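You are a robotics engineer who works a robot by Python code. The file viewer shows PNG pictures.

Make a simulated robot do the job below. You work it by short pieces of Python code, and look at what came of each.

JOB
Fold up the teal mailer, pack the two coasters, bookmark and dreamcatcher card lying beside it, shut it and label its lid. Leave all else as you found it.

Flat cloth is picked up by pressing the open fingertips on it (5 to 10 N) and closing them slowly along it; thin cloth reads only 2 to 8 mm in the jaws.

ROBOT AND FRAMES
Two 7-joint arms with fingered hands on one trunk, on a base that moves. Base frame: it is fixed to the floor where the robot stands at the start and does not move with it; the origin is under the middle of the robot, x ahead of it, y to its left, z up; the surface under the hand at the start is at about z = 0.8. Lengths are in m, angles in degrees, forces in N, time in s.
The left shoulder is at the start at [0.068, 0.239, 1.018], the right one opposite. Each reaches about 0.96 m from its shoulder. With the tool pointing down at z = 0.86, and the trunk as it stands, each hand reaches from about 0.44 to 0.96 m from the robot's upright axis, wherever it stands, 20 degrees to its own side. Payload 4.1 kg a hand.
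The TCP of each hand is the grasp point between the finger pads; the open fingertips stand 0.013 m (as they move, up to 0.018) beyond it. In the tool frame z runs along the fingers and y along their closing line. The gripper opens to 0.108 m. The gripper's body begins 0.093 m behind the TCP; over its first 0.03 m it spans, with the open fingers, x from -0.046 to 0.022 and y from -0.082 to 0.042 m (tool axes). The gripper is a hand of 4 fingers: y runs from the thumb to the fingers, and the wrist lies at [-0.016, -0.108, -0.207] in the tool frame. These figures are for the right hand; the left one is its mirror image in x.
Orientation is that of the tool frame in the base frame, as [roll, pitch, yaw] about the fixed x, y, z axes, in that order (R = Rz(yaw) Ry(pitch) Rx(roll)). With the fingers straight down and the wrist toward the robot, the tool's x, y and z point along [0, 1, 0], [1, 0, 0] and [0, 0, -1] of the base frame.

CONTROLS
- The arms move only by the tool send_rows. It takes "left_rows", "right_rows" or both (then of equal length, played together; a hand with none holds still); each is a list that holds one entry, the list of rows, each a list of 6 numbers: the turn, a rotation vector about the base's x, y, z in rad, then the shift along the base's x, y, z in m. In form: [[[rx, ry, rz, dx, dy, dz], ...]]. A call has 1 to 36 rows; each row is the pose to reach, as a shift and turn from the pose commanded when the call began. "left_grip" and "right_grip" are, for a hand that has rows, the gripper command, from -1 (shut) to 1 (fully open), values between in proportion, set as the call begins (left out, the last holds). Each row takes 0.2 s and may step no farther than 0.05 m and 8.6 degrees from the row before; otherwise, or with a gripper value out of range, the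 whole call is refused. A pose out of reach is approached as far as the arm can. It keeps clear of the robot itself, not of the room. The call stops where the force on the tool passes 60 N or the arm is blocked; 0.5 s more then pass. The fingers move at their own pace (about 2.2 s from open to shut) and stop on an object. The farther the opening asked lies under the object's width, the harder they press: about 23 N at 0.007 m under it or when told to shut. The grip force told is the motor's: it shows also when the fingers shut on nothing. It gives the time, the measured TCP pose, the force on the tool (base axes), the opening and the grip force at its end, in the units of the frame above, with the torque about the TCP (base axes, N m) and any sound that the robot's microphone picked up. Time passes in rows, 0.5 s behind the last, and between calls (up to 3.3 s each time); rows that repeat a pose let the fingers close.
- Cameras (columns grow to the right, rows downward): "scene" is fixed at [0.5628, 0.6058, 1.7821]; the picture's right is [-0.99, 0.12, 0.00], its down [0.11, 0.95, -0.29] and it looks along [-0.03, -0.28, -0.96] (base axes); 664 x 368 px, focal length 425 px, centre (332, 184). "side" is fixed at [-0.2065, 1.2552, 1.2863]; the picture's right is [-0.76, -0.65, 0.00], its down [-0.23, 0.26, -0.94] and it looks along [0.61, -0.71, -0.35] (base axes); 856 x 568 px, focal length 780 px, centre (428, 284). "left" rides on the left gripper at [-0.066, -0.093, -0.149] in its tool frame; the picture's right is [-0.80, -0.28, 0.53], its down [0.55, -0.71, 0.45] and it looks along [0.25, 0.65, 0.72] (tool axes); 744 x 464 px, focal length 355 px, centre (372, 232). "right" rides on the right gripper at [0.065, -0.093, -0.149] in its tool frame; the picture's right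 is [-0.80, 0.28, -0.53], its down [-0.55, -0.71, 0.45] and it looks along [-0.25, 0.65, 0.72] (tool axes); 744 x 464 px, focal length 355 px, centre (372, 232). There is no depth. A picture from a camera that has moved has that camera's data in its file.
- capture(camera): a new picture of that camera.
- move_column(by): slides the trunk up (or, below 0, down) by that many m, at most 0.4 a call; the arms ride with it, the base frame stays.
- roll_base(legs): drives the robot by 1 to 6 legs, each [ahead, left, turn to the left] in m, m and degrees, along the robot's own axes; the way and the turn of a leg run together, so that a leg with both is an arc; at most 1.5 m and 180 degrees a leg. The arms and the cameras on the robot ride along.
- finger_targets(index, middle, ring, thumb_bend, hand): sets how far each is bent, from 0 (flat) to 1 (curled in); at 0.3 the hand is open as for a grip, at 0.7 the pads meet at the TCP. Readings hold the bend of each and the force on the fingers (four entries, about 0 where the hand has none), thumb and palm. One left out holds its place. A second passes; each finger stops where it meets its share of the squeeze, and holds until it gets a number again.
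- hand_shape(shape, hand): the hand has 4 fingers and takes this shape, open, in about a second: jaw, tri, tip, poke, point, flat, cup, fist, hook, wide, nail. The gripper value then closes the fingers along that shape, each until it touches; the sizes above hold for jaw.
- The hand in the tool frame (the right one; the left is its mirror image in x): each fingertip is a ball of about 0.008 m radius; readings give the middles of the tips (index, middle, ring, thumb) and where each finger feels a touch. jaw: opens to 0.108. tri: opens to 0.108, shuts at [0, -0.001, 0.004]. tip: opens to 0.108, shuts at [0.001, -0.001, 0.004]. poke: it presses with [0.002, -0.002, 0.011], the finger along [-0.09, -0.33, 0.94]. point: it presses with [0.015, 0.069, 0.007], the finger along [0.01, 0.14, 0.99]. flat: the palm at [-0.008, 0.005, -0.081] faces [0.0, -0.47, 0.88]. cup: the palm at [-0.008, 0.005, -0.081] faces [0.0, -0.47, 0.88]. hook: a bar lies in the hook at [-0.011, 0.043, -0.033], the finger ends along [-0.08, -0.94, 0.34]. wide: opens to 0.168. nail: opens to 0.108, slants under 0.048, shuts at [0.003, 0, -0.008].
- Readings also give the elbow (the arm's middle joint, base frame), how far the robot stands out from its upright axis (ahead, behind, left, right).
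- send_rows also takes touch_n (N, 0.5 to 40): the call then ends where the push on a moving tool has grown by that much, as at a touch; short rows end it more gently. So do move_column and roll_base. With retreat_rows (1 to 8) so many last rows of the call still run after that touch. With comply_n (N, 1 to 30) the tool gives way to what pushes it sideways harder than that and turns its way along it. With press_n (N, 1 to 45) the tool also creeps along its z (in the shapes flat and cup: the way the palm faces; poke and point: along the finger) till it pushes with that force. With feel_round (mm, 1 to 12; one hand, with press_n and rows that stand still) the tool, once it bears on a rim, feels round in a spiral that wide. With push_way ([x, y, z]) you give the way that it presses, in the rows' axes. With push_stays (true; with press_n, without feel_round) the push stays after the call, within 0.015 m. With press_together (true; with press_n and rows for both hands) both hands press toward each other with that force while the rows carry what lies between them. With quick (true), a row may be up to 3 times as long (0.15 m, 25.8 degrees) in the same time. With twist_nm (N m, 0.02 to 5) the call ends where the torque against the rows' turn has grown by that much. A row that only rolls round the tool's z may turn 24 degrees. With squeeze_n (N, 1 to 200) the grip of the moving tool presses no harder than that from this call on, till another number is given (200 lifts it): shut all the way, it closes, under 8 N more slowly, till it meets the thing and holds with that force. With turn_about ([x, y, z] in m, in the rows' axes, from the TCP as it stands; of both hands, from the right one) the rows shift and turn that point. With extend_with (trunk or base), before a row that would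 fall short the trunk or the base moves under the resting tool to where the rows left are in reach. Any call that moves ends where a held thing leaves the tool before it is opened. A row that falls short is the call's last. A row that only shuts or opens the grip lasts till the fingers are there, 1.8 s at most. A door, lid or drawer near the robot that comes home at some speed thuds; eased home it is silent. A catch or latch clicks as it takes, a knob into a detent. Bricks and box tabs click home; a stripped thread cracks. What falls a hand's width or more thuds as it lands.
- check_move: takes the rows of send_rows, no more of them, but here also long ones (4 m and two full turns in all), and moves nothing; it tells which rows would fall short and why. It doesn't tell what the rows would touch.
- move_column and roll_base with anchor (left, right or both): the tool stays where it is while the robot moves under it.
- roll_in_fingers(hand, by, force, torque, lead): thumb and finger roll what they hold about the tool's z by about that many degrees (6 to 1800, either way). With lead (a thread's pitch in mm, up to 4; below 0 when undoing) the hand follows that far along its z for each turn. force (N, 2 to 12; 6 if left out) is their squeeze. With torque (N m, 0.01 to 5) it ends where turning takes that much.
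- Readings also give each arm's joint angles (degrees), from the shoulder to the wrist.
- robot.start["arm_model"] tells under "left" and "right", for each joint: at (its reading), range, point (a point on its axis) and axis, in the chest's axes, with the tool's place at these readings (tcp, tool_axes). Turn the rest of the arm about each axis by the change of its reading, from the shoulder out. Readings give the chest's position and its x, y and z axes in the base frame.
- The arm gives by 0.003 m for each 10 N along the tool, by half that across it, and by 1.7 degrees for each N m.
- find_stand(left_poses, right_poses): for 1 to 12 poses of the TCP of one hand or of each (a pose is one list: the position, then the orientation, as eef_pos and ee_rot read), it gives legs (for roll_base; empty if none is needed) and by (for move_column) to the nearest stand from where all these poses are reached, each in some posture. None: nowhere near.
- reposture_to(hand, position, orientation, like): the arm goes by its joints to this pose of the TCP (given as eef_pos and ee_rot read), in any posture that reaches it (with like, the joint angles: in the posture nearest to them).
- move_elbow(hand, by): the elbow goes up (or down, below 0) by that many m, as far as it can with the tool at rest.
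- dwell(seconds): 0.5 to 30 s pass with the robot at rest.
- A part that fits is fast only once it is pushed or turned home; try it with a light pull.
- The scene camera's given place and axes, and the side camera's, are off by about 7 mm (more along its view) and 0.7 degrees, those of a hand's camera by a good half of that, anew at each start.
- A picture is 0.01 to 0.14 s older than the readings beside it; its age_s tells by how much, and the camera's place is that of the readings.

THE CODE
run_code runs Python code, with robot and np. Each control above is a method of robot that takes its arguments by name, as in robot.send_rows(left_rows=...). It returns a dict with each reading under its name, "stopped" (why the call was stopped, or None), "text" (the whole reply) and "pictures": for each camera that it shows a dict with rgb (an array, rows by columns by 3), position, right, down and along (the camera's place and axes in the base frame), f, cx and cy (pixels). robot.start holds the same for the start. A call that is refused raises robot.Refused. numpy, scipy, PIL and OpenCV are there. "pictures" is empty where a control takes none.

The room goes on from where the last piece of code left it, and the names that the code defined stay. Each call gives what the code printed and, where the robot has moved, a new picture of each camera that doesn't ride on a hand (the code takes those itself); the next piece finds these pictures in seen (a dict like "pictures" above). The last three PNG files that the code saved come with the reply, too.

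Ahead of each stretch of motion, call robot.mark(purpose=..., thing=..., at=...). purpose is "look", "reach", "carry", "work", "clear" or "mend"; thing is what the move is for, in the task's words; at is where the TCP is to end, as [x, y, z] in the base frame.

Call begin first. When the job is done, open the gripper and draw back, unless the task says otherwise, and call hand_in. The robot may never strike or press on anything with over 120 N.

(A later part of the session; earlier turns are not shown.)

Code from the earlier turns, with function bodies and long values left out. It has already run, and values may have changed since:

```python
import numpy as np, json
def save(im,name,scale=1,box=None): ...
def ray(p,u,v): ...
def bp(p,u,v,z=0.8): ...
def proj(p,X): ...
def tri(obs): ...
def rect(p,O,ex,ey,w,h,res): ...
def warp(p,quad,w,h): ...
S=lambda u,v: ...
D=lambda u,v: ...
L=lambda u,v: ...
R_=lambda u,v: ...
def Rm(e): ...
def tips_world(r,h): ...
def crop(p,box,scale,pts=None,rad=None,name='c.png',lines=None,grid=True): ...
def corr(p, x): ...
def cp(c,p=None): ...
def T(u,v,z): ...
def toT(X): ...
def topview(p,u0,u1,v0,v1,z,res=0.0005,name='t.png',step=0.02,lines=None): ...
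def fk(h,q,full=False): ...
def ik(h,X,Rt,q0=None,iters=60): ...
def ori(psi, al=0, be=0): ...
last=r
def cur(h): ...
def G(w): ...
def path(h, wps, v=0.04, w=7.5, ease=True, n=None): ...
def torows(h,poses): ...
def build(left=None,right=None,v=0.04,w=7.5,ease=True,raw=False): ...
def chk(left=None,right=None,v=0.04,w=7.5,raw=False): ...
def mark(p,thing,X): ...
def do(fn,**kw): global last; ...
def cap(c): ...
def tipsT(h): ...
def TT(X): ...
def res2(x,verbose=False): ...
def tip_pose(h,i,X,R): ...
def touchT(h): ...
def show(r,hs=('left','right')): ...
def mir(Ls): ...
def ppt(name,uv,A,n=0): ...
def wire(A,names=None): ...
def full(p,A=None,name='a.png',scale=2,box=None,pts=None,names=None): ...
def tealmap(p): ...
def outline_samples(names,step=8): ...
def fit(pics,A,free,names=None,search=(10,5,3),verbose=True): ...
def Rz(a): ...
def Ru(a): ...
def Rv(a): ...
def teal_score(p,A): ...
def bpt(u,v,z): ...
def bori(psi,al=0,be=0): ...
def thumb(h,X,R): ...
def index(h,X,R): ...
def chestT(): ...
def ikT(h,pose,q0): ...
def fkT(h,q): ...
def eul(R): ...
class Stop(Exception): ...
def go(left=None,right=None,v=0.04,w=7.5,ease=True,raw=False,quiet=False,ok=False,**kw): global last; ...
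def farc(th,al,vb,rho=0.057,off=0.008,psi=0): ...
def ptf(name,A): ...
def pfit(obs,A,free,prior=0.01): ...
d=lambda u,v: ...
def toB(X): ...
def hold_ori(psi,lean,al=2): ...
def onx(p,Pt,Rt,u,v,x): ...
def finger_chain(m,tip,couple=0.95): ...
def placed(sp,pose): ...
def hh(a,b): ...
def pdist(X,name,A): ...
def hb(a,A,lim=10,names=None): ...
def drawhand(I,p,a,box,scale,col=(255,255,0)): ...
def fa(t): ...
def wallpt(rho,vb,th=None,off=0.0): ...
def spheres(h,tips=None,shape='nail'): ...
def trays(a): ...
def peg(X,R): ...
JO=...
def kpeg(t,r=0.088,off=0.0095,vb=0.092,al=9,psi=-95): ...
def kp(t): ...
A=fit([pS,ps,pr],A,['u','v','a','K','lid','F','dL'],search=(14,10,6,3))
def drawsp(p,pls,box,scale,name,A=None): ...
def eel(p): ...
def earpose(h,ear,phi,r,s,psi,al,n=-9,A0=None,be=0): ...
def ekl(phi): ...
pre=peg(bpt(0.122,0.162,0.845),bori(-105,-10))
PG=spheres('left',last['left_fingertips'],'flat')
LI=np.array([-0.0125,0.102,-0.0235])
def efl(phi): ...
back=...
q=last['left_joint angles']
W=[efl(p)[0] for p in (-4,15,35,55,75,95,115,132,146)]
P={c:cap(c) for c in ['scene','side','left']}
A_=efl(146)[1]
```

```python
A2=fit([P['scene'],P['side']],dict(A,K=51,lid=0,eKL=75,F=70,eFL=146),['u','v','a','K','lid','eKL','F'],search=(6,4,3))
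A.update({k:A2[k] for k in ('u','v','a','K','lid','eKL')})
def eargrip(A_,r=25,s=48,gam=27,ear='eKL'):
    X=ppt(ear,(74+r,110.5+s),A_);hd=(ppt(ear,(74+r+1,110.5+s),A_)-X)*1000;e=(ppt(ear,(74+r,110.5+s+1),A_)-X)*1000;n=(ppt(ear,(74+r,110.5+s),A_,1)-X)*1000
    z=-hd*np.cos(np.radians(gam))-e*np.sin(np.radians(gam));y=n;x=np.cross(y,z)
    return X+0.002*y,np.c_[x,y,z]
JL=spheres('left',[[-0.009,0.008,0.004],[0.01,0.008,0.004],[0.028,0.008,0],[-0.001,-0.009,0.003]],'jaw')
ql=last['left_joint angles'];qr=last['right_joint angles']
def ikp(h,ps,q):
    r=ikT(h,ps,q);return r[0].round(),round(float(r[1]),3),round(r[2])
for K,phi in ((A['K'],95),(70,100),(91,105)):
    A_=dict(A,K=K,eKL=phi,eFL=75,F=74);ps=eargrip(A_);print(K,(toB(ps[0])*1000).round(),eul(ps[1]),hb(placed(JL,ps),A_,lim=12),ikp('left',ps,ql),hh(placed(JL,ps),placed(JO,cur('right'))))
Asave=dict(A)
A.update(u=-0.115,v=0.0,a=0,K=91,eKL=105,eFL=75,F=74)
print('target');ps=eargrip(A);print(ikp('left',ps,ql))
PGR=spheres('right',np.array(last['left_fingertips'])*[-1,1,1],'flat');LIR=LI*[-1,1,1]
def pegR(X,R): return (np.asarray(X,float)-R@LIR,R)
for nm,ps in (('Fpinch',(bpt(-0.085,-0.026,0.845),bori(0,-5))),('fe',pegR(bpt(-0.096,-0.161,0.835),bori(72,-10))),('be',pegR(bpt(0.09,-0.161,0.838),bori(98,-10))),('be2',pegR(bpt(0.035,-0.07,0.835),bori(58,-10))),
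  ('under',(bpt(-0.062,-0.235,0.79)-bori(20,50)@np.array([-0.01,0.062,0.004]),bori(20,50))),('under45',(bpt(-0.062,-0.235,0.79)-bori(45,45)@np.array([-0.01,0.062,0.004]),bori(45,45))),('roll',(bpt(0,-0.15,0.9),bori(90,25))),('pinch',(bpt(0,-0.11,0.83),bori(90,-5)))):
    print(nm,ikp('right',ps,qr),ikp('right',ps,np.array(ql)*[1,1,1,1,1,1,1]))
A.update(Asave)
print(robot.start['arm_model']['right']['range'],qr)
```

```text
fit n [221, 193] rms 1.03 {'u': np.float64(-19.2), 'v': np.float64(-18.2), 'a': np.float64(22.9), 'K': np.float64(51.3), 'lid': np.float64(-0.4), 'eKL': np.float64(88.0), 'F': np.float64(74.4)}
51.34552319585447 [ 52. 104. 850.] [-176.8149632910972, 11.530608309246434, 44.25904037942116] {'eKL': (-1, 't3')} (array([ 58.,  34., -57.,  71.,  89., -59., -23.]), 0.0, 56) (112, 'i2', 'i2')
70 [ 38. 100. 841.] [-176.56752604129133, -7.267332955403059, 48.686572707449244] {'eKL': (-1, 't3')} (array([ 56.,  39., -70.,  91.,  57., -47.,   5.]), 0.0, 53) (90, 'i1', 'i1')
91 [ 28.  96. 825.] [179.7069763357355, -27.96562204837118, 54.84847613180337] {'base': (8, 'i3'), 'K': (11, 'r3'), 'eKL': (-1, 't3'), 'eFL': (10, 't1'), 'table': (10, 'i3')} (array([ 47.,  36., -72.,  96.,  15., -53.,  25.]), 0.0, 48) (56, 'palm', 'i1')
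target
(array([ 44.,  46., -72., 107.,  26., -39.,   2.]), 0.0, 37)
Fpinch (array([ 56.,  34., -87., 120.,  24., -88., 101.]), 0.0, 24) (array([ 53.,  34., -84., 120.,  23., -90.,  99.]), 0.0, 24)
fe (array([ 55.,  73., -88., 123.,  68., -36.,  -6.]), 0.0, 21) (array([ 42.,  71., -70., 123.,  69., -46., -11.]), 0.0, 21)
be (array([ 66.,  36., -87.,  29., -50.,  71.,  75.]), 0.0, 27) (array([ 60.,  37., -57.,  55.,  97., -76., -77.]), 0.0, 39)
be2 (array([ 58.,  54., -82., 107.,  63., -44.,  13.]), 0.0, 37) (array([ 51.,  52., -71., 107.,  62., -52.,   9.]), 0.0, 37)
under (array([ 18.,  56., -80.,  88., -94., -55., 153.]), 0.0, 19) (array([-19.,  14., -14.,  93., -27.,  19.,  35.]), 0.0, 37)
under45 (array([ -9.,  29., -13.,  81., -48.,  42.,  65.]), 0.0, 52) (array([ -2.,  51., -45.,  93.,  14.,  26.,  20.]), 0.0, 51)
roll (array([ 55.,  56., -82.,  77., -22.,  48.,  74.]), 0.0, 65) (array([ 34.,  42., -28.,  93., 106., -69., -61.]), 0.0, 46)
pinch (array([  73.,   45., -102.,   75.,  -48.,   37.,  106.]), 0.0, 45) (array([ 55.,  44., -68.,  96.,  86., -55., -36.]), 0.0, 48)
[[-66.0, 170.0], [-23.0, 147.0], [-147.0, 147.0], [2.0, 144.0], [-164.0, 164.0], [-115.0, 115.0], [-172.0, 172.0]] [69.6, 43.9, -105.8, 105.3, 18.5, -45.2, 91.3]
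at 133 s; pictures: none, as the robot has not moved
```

```python
A.update(eKL=82,eFL=78,F=74)
def sidept(sd,th,d,ub,off=9,A0=None):
    A0=A0 or A;sv=1 if sd=='L' else -1;e=eel(th)*1.05
    A_=dict(A0);A_['o'+sd]=th;A_['t'+sd]=e*max(d-70,0)/d;A_['i'+sd]=e*max(d-77,0)/d
    return ppt(('i' if d>77 else 't' if d>70 else 'o')+sd,(ub,sv*(113+d)),A_,-off),A_
out=[peg(bpt(-0.033,0.098,0.846),bori(-80,-10)),peg(bpt(-0.038,0.145,0.848),bori(-75,-7)),peg(bpt(-0.065,0.225,0.838),bori(-68,0)),peg([-0.203,0.207,0.812],bori(-62,6)),peg([-0.200,0.204,0.7885],bori(-62,8))]
und=[peg([-0.1755,0.1845,0.7885],bori(-62,8)),peg([-0.1755,0.183,0.812],bori(-62,8))]
for w_ in out+und: print((w_[0]*1000).round(),hb(placed(PG,w_),A,lim=12),trays(placed(PG,w_)),ikp('left',w_,ql))
def slp(th):
    X,A_=sidept('L',th,np.interp(th,[8,25,60],[136,126,108]),np.interp(th,[8,25,50],[-60,-48,-36]));return peg(X,bori(np.interp(th,[8,60],[-62,-84]),np.interp(th,[8,25,85],[8,10,2]))),A_
for th in (8,14,22,32,45,60,75,86):
    ps,A_=slp(th);pl=placed(PG,ps);print(th,(toB(ps[0]+ps[1]@LI)*1000).round(),hb(pl,A_,lim=10),trays(pl),hh(pl,placed(JO,cur('right'))),ikp('left',ps,ql))
```

```text
[-134.  154.  841.] {'eFL': (-2, 'i2')} {} (array([ 51.,  53., -71., 110.,  60., -52.,  13.]), 0.0, 34)
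[-165.  191.  837.] {} {} (array([ 45.,  60., -70., 117.,  53., -48.,  19.]), 0.0, 27)
[-230.  245.  814.] {} {} (array([ 31.,  71., -71., 124.,  31., -34.,  34.]), 0.0, 20)
[-272.  279.  778.] {} {} (array([ 14.,  73., -66., 121.,   6., -23.,  51.]), 0.0, 23)
[-268.  275.  751.] {} {} (array([ 10.,  68., -62., 116.,   3., -20.,  49.]), 0.0, 28)
[-243.  256.  751.] {'iL': (-5, 'i2'), 'table': (-18, 'i3')} {} (array([ 14.,  65., -63., 115.,   8., -23.,  46.]), 0.0, 29)
[-243.  254.  775.] {'iL': (4, 'i3'), 'table': (6, 'i3')} {} (array([ 16.,  68., -64., 118.,   8., -25.,  49.]), 0.0, 26)
8 [-60. 248. 820.] {'iL': (-5, 'i3')} {} (239, 'i3', 'i2') (array([ 17.,  69., -65., 119.,   9., -24.,  48.]), 0.0, 25)
14 [-56. 241. 838.] {'iL': (-4, 'i3')} {} (231, 'i3', 'i2') (array([ 20.,  71., -66., 119.,  14., -23.,  45.]), 0.0, 25)
22 [-50. 228. 858.] {'iL': (-2, 'i2')} {} (217, 'i3', 'i1') (array([ 25.,  72., -67., 120.,  21., -21.,  39.]), 0.0, 24)
32 [-45. 208. 877.] {'iL': (0, 'i3')} {} (197, 'i3', 'palm') (array([ 32.,  72., -70., 121.,  35., -22.,  29.]), 0.0, 23)
45 [-38. 186. 891.] {'iL': (0, 'i3')} {} (175, 'i3', 'palm') (array([ 39.,  71., -69., 120.,  53., -26.,  13.]), 0.0, 24)
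60 [-36. 160. 899.] {'iL': (0, 'i3')} {} (150, 'i3', 'palm') (array([ 44.,  67., -68., 117.,  69., -32.,  -2.]), 0.0, 27)
75 [-36. 132. 908.] {'iL': (1, 'i3')} {} (122, 'i3', 'palm') (array([ 47.,  64., -68., 116.,  67., -37.,   2.]), 0.0, 28)
86 [-36. 110. 909.] {'iL': (1, 'i3')} {} (101, 'i3', 'palm') (array([ 49.,  61., -68., 115.,  66., -40.,   4.]), 0.0, 29)
at 133 s; pictures: none, as the robot has not moved
```

```python
mark('reach','teal mailer: left side wall',out[-1][0])
go(left=out,v=0.03)
P={c:cap(c) for c in ['scene','side','left']}
A2=fit([P['scene'],P['side']],A,['u','v','a','K','eKL','F','eFL'],search=(6,4,3))
full(P['left'],A2,'c.png',1.5,pts=[TT(x) for x in tipsT('left')]+[T(-0.164,v,0.8) for v in (0.1,0.15,0.2)])
full(P['scene'],A2,'a.png',3,(200,100,520,368))
full(P['side'],A2,'b.png',3,(330,250,630,490),pts=[TT(x) for x in tipsT('left')])
print(tipsT('left'))
```

```text
t 136.3 stopped: None
  left T [-268.1  275.3  752.5] rot [172.0, 0.2, 67.8] F [-0.2  0.8  0. ] w 0.0343 ff [0.1, 0.0, 0.1, 0.0, 0.0, 0.0] q [8.2, 67.3, -59.0, 117.3, 8.3, -22.2, 43.6]
  right T [-102.5  -72.4  815.2] rot [179.7, 0.6, 131.5] F [-1.  -5.  31.2] w 0.1047 ff [0.1, 31.5, 0.1, 0.1, 0.1, 0.0] q [69.6, 43.9, -105.8, 105.0, 18.6, -45.2, 91.3]
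     touch T [None, [-40.4, -53.9, 803.2], None, None]
  >> right_still pressing with: 30
fit n [239, 204] rms 1.05 {'u': np.float64(-19.4), 'v': np.float64(-18.1), 'a': np.float64(22.9), 'K': np.float64(51.3), 'eKL': np.float64(88.2), 'F': np.float64(73.3), 'eFL': np.float64(77.6)}
[[-0.19912193  0.20411494  0.79091216]
 [-0.27396141  0.29430061  0.81325422]
 [-0.26590647  0.30903559  0.81822394]
 [-0.23795645  0.23355906  0.78972728]]
at 136 s; pictures: scene, side, c.png, a.png, b.png
```

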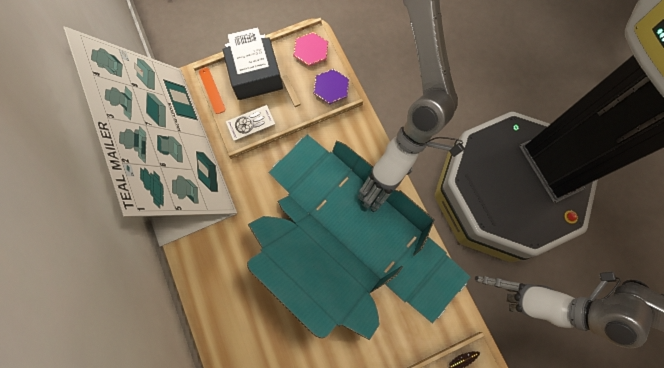

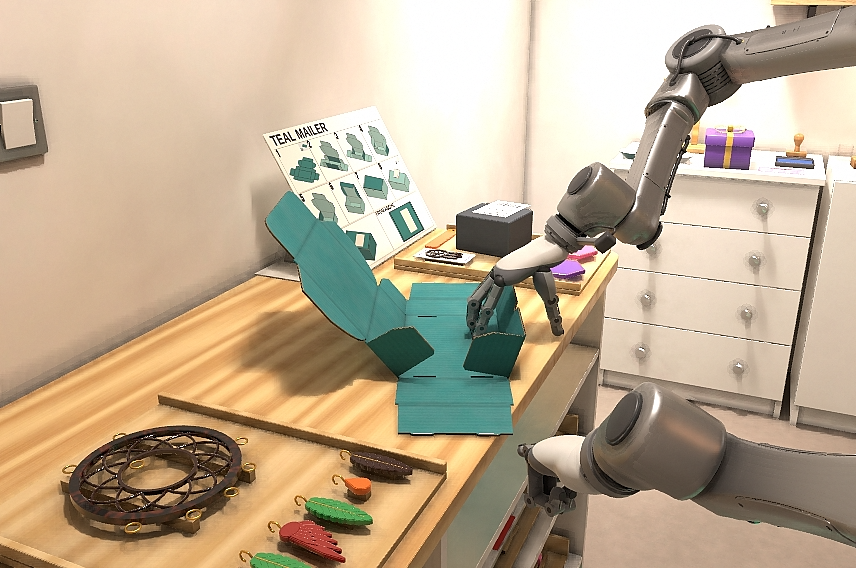

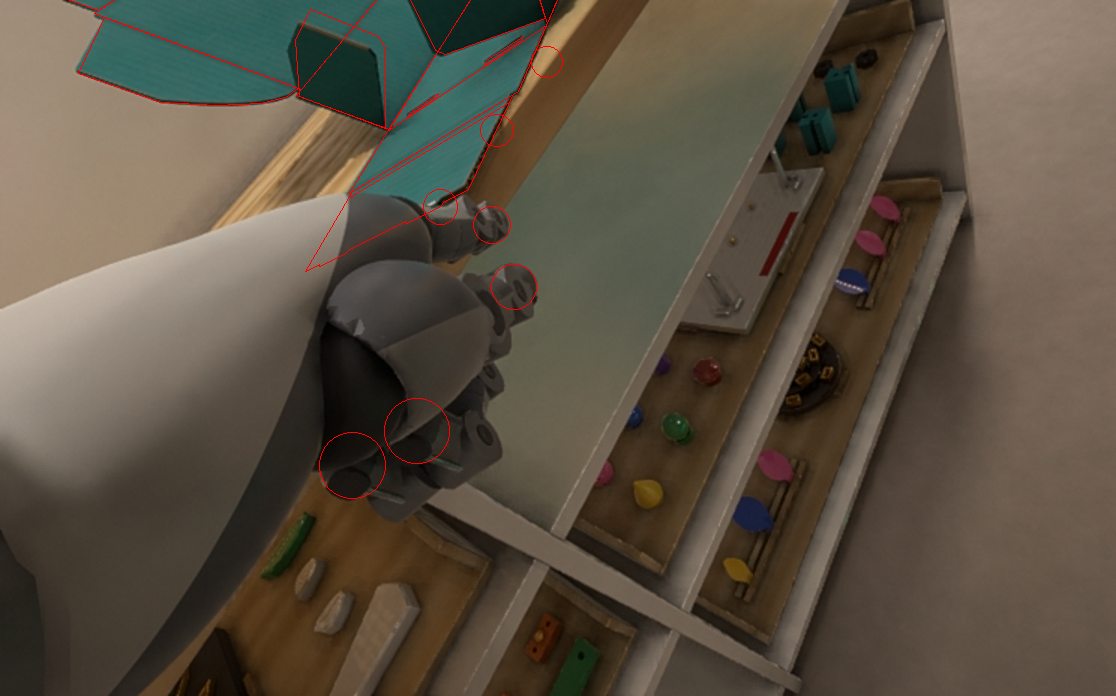

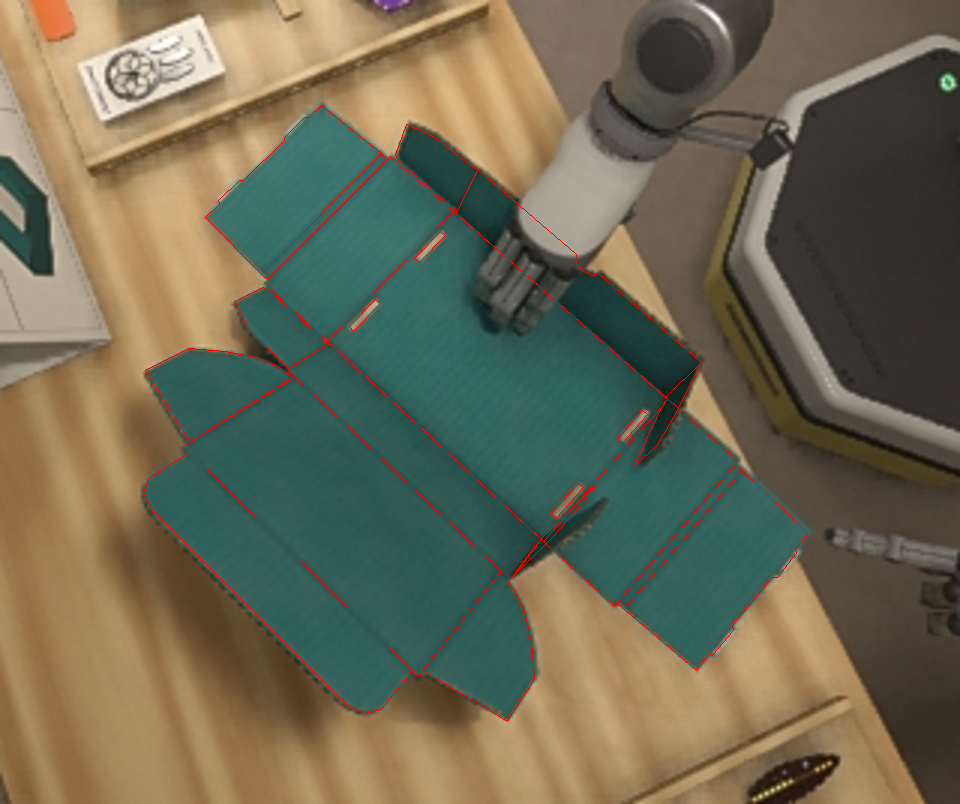

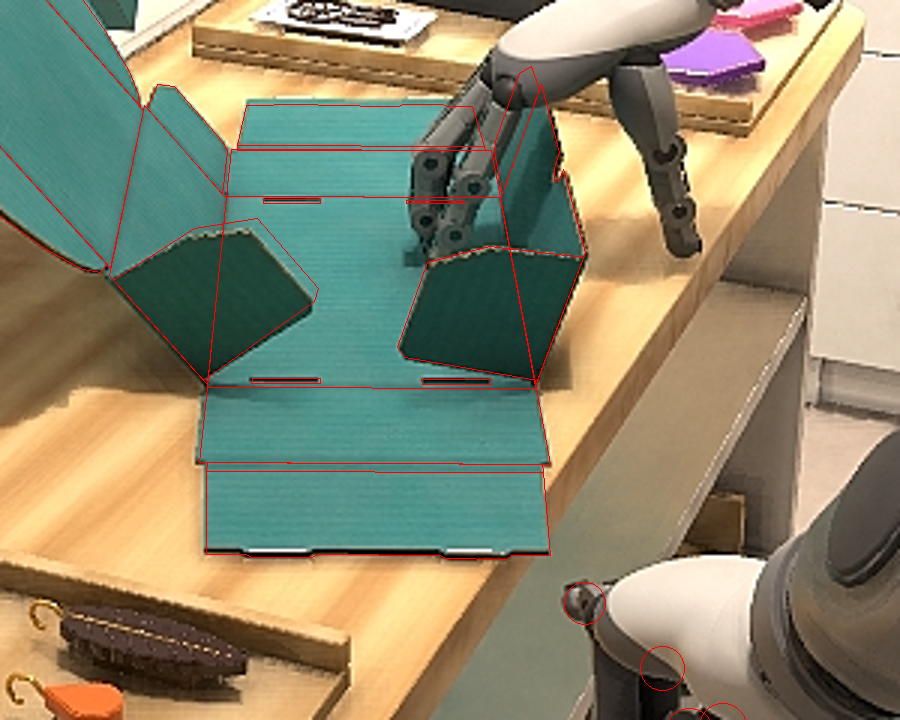

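```python
A.update(eKL=77,eFL=77,F=73.3,K=51.3)
und=[peg([-0.1755,0.1845,0.787],bori(-62,8)),peg([-0.1755,0.183,0.811],bori(-62,8))]
W=und+[slp(t)[0] for t in (10,16,24)]
mark('work','teal mailer: left side wall',slp(86)[0][0])
go(left=W,v=0.014)
P={c:cap(c) for c in ['scene','side','left']}
A_=slp(24)[1]
full(P['left'],A_,'c.png',1.5)
full(P['side'],A_,'b.png',3,(330,250,630,490),pts=[TT(x) for x in tipsT('left')])
```

```text
t 138.7 stopped: None
  left T [-207.7  248.7  820.2] rot [170.2, -0.1, 61.1] F [-1.1  0.6 -0.8] w 0.0336 ff [1.2, 0.1, 0.0, 0.0, 0.1, 0.0] q [26.9, 72.0, -68.7, 120.1, 22.0, -20.9, 39.1]
     touch T [[-151.1, 167.1, 868.5], None, None, None]
  right T [-102.4  -72.1  815.1] rot [179.7, 0.5, 131.6] F [-1.2 -4.6 30.9] w 0.1047 ff [0.0, 31.4, 0.1, 0.1, 0.1, 0.1] q [69.7, 43.9, -105.8, 105.2, 18.6, -45.3, 91.3]
     touch T [None, [-39.9, -53.9, 803.4], None, None]
  >> right_still pressing with: 30
at 139 s; pictures: scene, side, c.png, b.png
```

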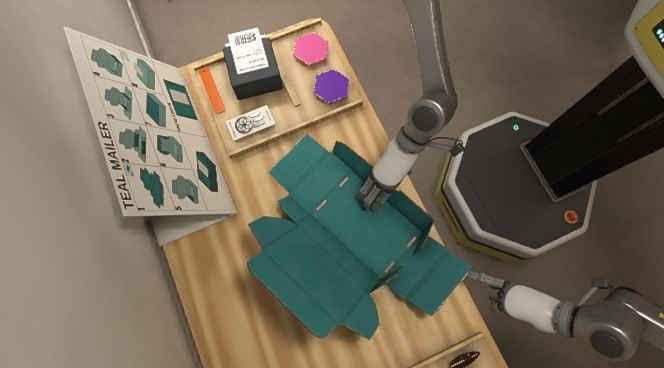

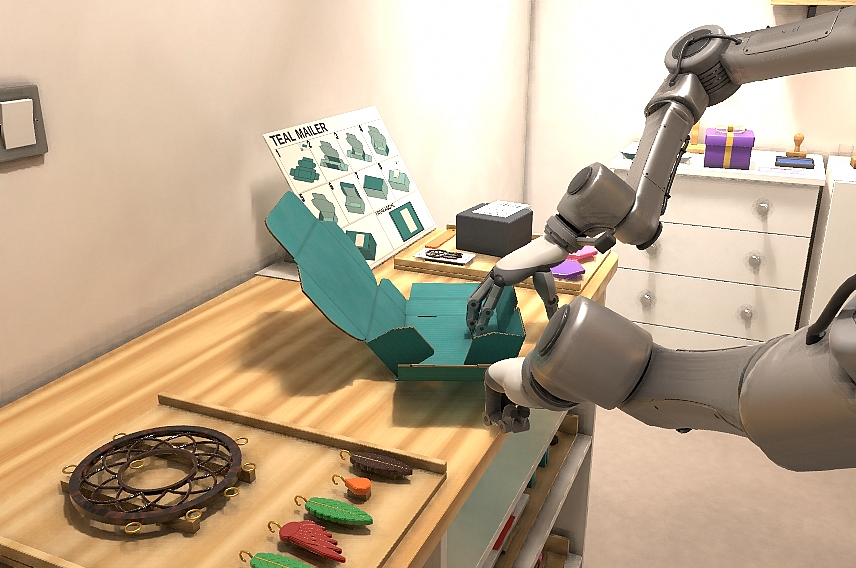

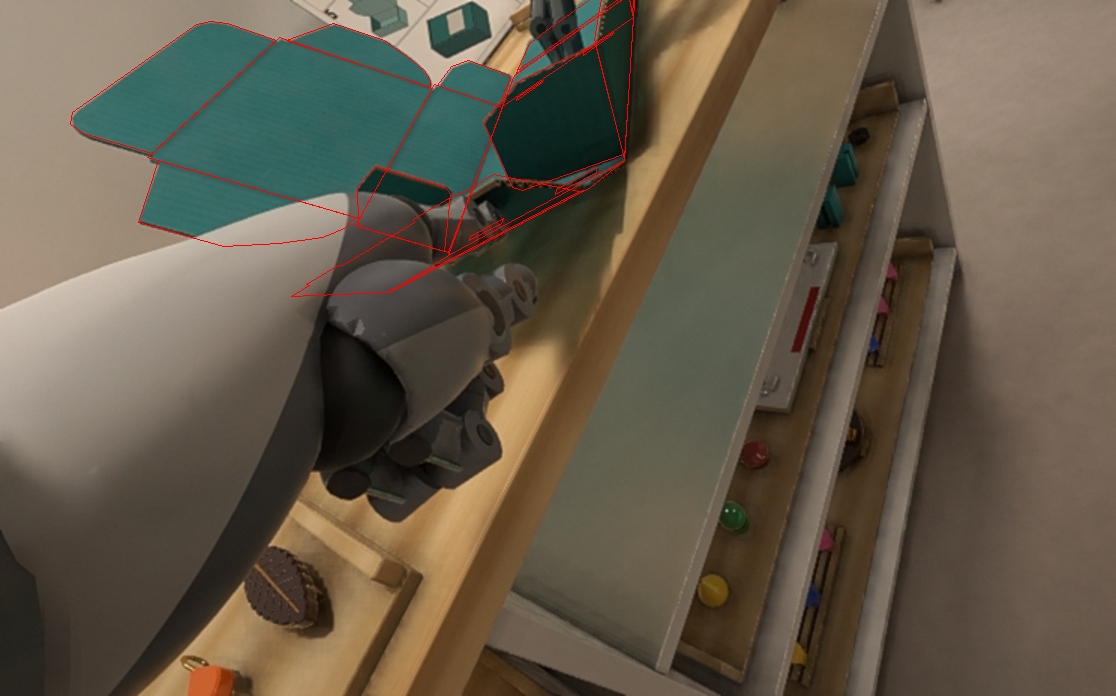

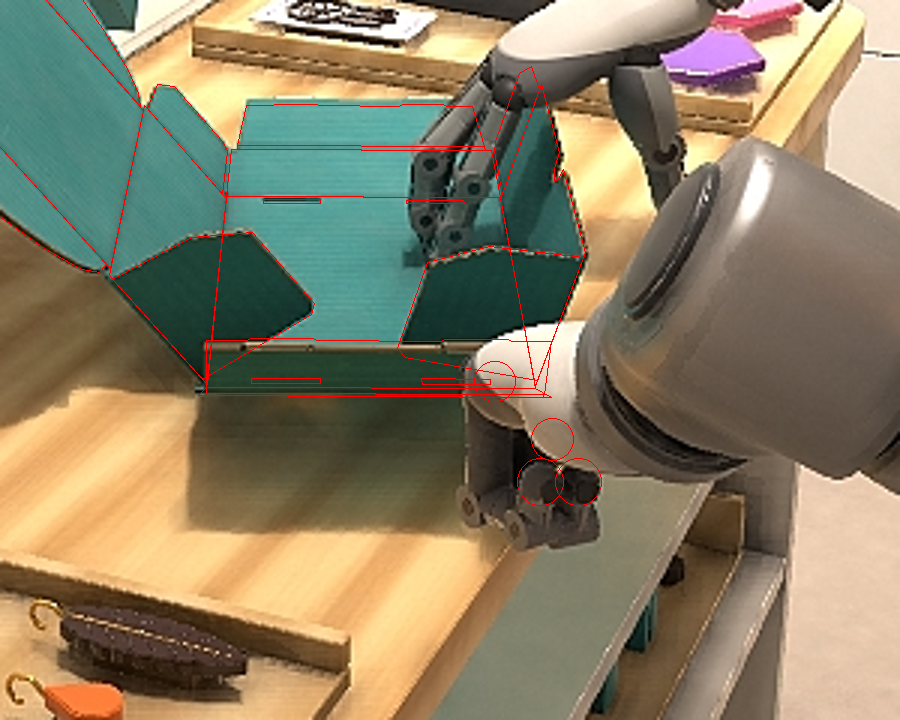

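```python
go(left=[slp(t)[0] for t in (34,46,60,74,88)],v=0.018)
P={c:cap(c) for c in ['scene','side','left']}
A_=fit([P['scene'],P['side'],P['left']],slp(88)[1],['oL','iL'],names=['oL','tL','iL'],search=(10,5,3))
full(P['left'],A_,'c.png',1.5)
full(P['side'],A_,'b.png',3,(330,220,630,460),pts=[TT(x) for x in tipsT('left')])
full(P['scene'],A_,'a.png',3,(200,100,520,368))
```

```text
t 141.1 stopped: None
  left T [-131.5  158.3  883.4] rot [177.8, 0.3, 45.5] F [-0.   2.  -0.9] w 0.0345 ff [1.4, 0.0, 0.0, 0.1, 0.0, 0.1] q [69.7, 63.7, -97.3, 115.1, 59.3, -22.0, 20.1]
     touch T [[-92.7, 53.5, 912.0], None, None, None]
  right T [-102.5  -72.2  815.1] rot [179.7, 0.5, 131.6] F [-0.8 -5.3 30.9] w 0.1047 ff [0.0, 30.9, 0.1, 0.1, 0.0, 0.1] q [69.5, 43.9, -105.8, 105.1, 18.4, -45.3, 91.3]
     touch T [None, [-40.2, -53.9, 803.2], None, None]
  >> right_still pressing with: 30
fit n [61, 39, 22] rms 1.18 {'oL': np.float64(92.2), 'iL': np.float64(-2.0)}
at 141 s; pictures: scene, side, c.png, b.png, a.png
```

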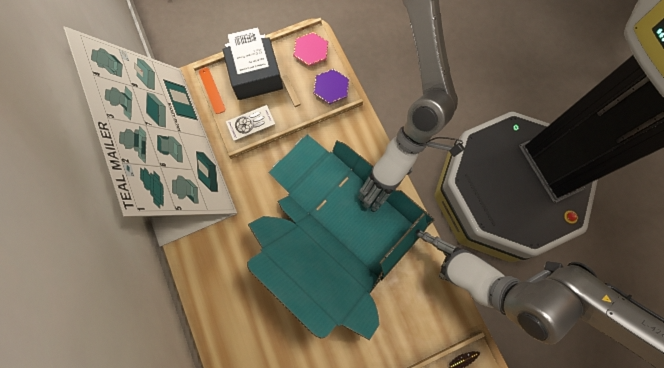

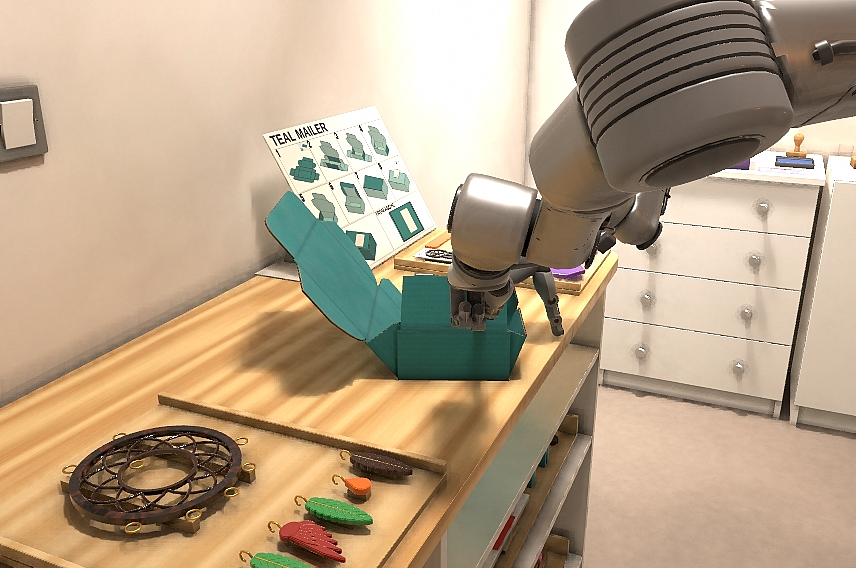

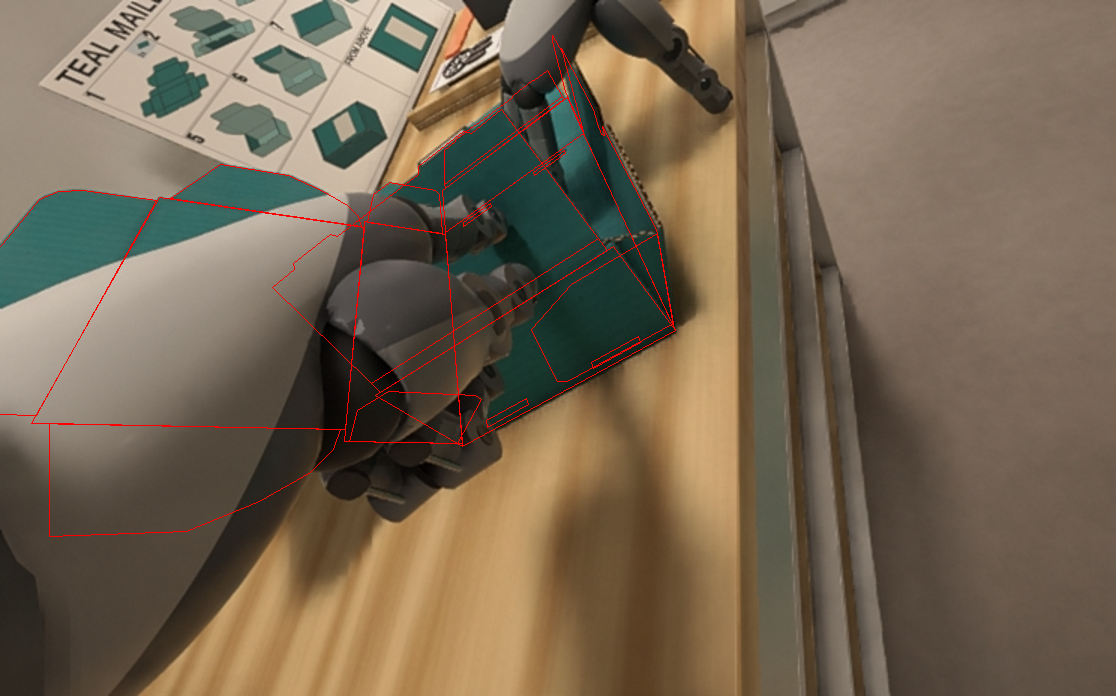

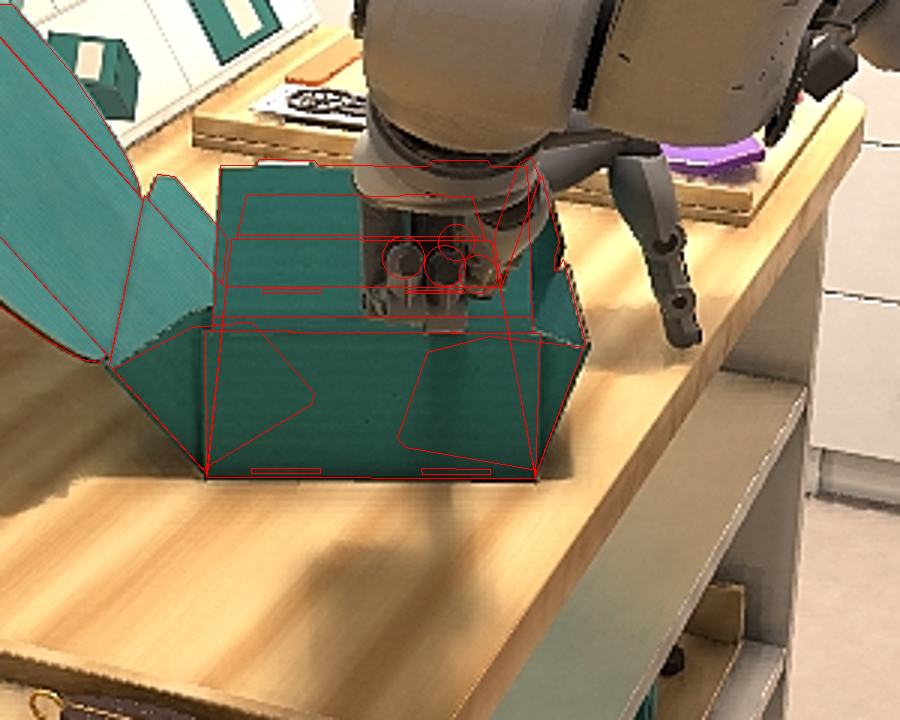

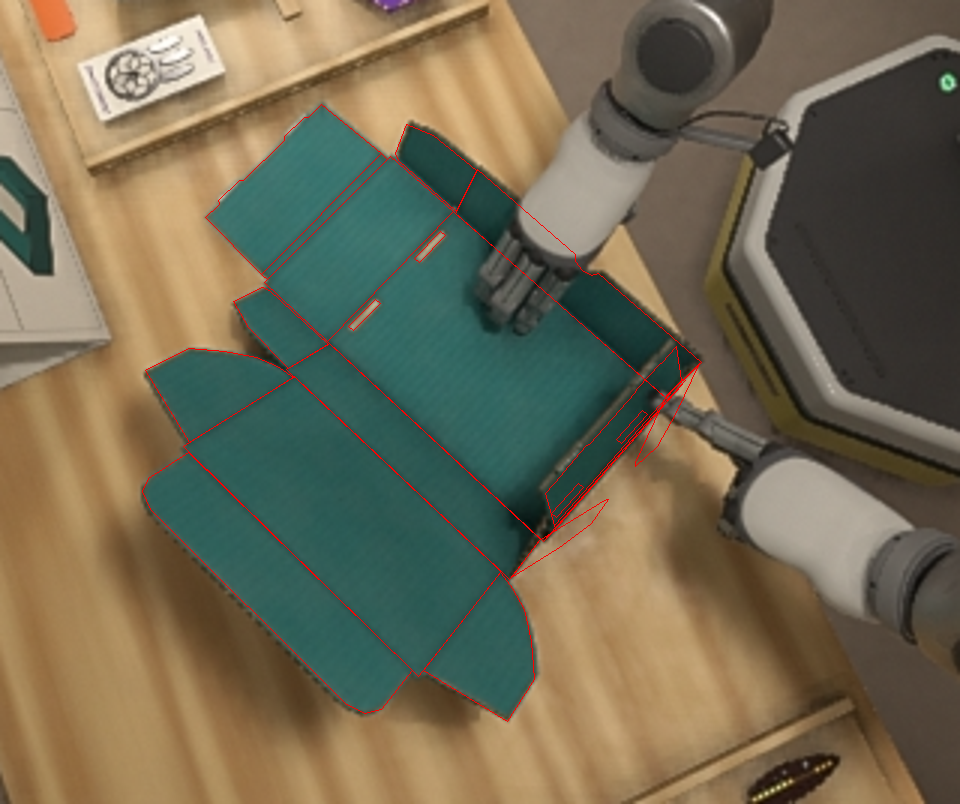

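```python
W=[peg(bpt(-0.034,0.140,0.920),bori(-84,2)),peg(bpt(-0.025,0.172,0.945),bori(-85,0)),peg(bpt(0.0,0.15,0.968),bori(-86,-2)),peg(bpt(0.035,0.06,0.965),bori(-87,-4))]
A.update(oL=45,tL=0,iL=0)
for w_ in W: print((toB(w_[0])*1000).round(),hb(placed(PG,w_),A,lim=20),hh(placed(PG,w_),placed(JO,cur('right'))))
mark('reach','teal mailer: left back ear',W[-1][0])
go(left=W,v=0.03,quiet=True)
do('hand_shape',shape='jaw',hand='left')
print(last['left_fingertips'],last['left_bend'])
P={c:cap(c) for c in ['scene','side','left']}
A2=fit([P['scene'],P['side'],P['left']],A,['u','v','a','K','eKL','F','eFL','oL'],search=(10,5,3))
full(P['left'],A2,'c.png',1.5)
full(P['side'],A2,'b.png',3,(330,220,630,460))
full(P['scene'],A2,'a.png',3,(200,100,520,368))
```

```text
[-32. 242. 893.] {'iL': (20, 'm1')} (131, 'i3', 'palm')
[-21. 275. 921.] {} (168, 'i3', 'palm')
[  5. 253. 948.] {} (162, 'i3', 'palm')
[ 42. 164. 949.] {} (117, 'i3', 'palm')
t 144.3 stopped: None
  left T [-46.7 148.8 949.4] rot [-176.1, 0.0, 42.7] F [-0.1  0.4  0.1] w 0.1015 ff [0.0, 0.0, 0.1, 0.1, 0.0, 0.0] q [88.1, 55.4, -102.0, 99.8, 100.6, -29.4, -9.0]
  right T [-103.   -72.4  815.2] rot [179.7, 0.4, 131.6] F [-1.8 -3.5 29.8] w 0.1047 ff [0.0, 29.9, 0.0, 0.0, 0.1, 0.1] q [69.7, 43.9, -105.8, 105.4, 18.6, -45.4, 91.3]
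     touch T [None, [-40.4, -53.0, 803.8], None, None]
  >> right_still pressing with: 30
[[-0.009, 0.0623, 0.0015], [0.0097, 0.0532, 0.0035], [0.0283, 0.0554, 0.0013], [0.0077, -0.0547, 0.0046]] [0.29, 0.37, 0.35, 0.3]
fit n [224, 182, 191] rms 1.29 {'u': np.float64(-20.2), 'v': np.float64(-17.4), 'a': np.float64(22.8), 'K': np.float64(51.2), 'eKL': np.float64(75.4), 'F': np.float64(71.7), 'eFL': np.float64(72.0), 'oL': np.float64(44.3)}
at 144 s; pictures: scene, side, c.png, b.png, a.png
```

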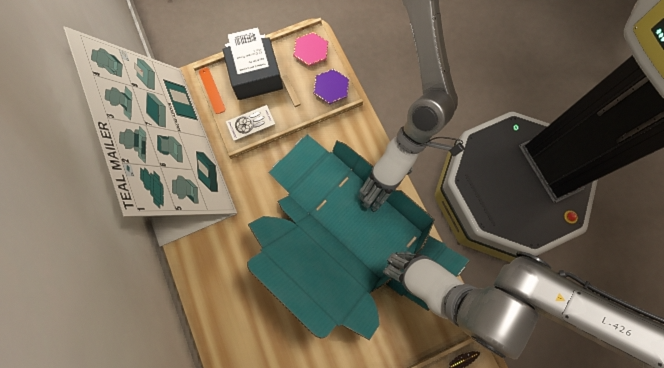

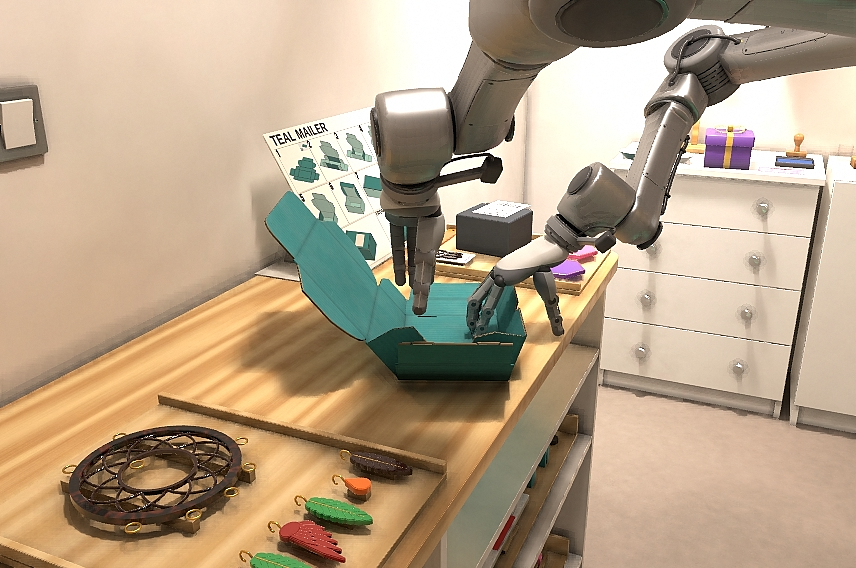

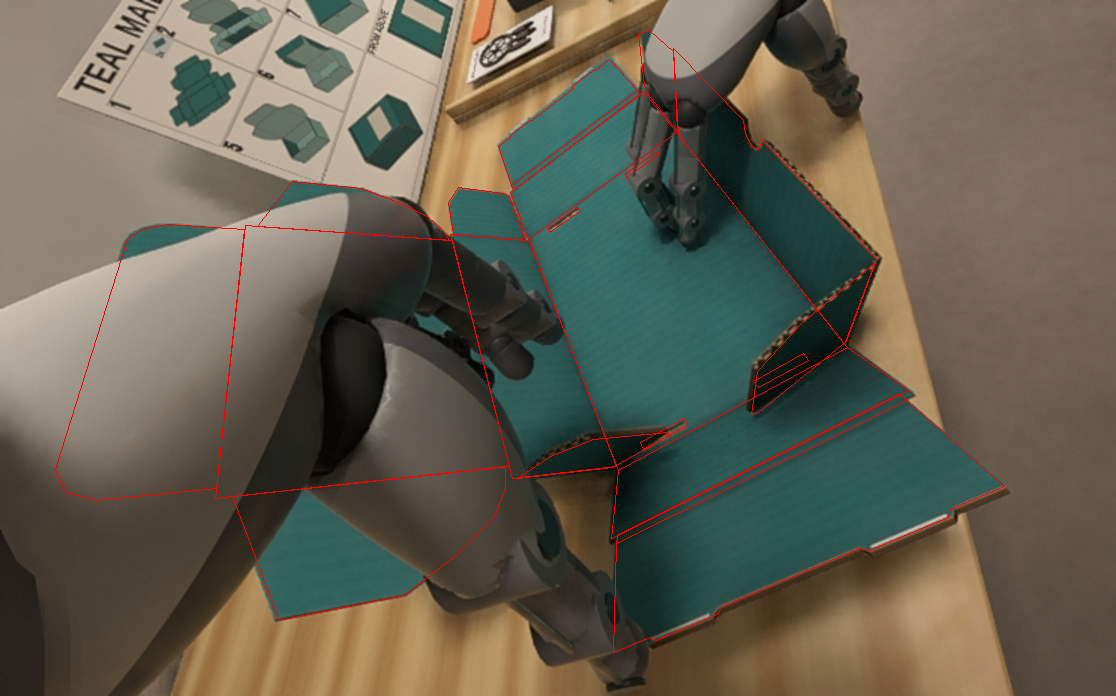

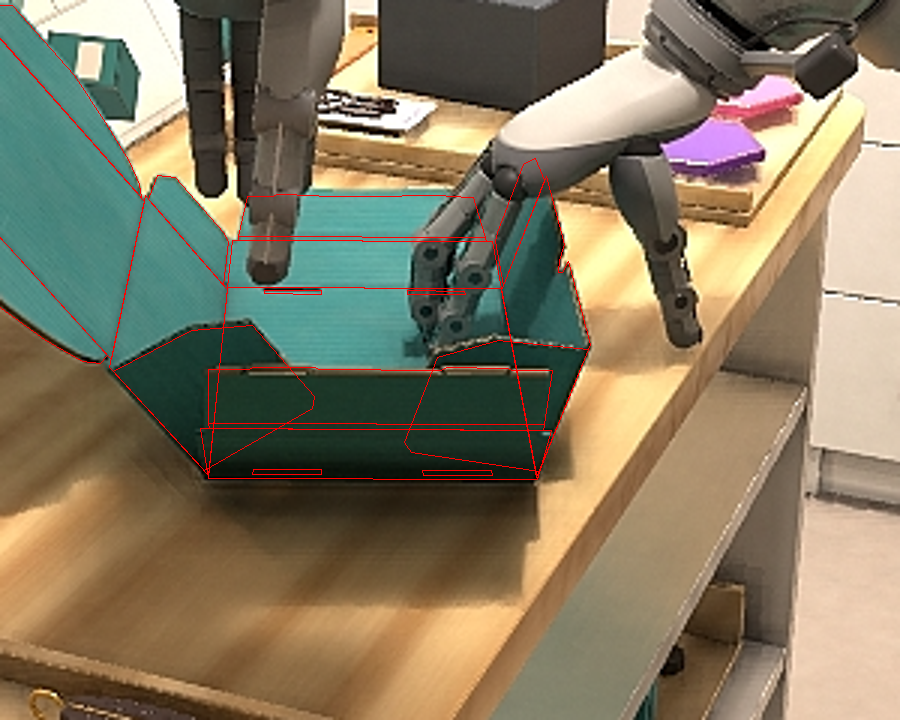

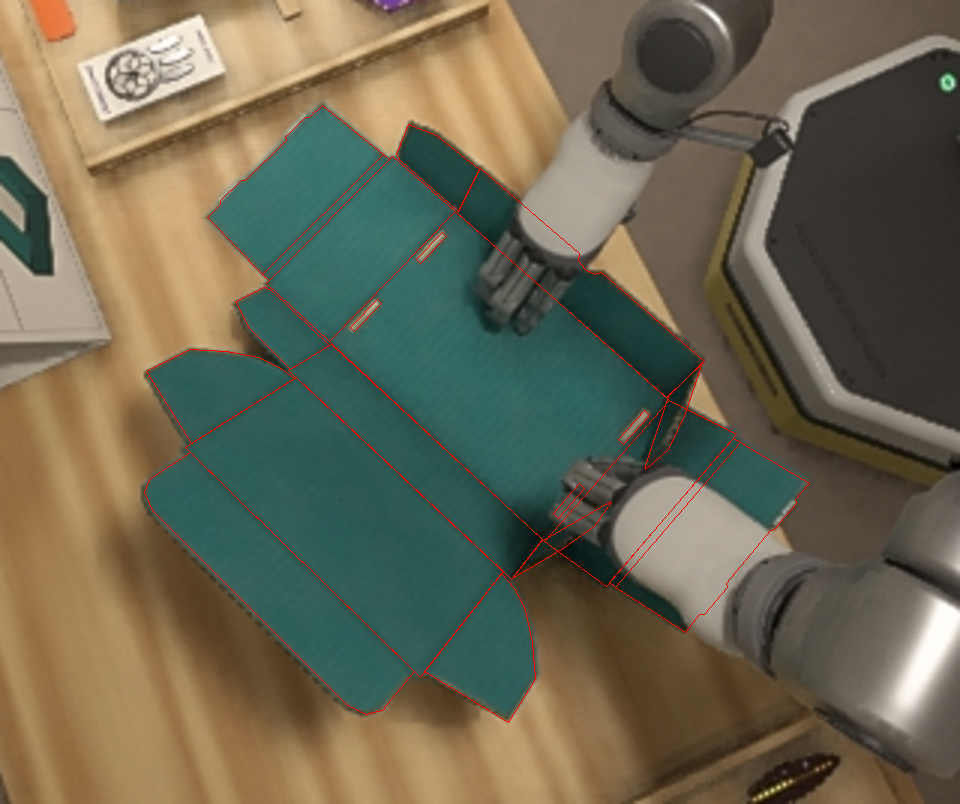

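```python
A.update({k:A2[k] for k in ('K','eKL','F','eFL','oL')});A.update(u=-0.0197,v=-0.0178,a=22.85)
g0=eargrip(dict(A,eKL=81))
def jawsp(h,w):
    y=w/2+0.0075;sg=-1 if h=='left' else 1
    return spheres(h,[[0.009*sg,y,0.005],[-0.01*sg,y,0.005],[-0.028*sg,y,0.001],[-0.003*sg,-y,0.003]],'jaw')
W=[(g0[0]-0.062*g0[1][:,2]+bpt(0,0.004,0)-bpt(0,0,0),g0[1]),(g0[0]-0.03*g0[1][:,2],g0[1]),g0]
for w_,wd in zip(W,(0.07,0.05,0.04)): print((toB(w_[0])*1000).round(),hb(placed(jawsp('left',wd),w_),A,lim=15),hh(placed(jawsp('left',wd),w_),placed(JO,cur('right'))))
mark('reach','teal mailer: left back ear',g0[0])
go(left=W,v=0.014,left_grip=G(0.04))
P={c:cap(c) for c in ['scene','side','left']}
full(P['left'],A,'c.png',1.5,pts=[TT(x) for x in tipsT('left')])
full(P['side'],A,'b.png',3,(330,220,630,460),pts=[TT(x) for x in tipsT('left')])
print((np.array([toB(x) for x in tipsT('left')])*1000).round())
```

```text
[ 65. 124. 911.] {} (125, 'i3', 'i1')
[ 59. 118. 880.] {} (115, 'i3', 'i1')
[ 52. 116. 850.] {'eKL': (13, 't3'), 'oL': (2, 't3'), 'tL': (4, 't2'), 'iL': (4, 't2')} (106, 'i2', 'i2')
t 147.5 stopped: None
  left T [-14.9 111.9 850.7] rot [174.4, 11.0, 31.7] F [-0.  -0.8  0.2] w 0.041 ff [0.0, 0.0, 0.0, 0.0, 0.0, 0.0] q [68.8, 39.1, -77.8, 65.1, 125.6, -49.5, -52.4]
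  right T [-102.8  -72.3  815.1] rot [179.8, 0.4, 131.7] F [-0.  -3.5 28.9] w 0.1047 ff [0.0, 29.5, 0.0, 0.1, 0.2, 0.0] q [69.9, 44.0, -105.9, 105.7, 18.8, -45.5, 91.3]
     touch T [None, [-39.8, -52.5, 803.4], None, None]
  >> right_still pressing with: 30
[[ 42.  91. 852.]
 [ 60.  88. 848.]
 [ 78.  85. 849.]
 [ 59. 145. 844.]]
at 148 s; pictures: scene, side, c.png, b.png
```

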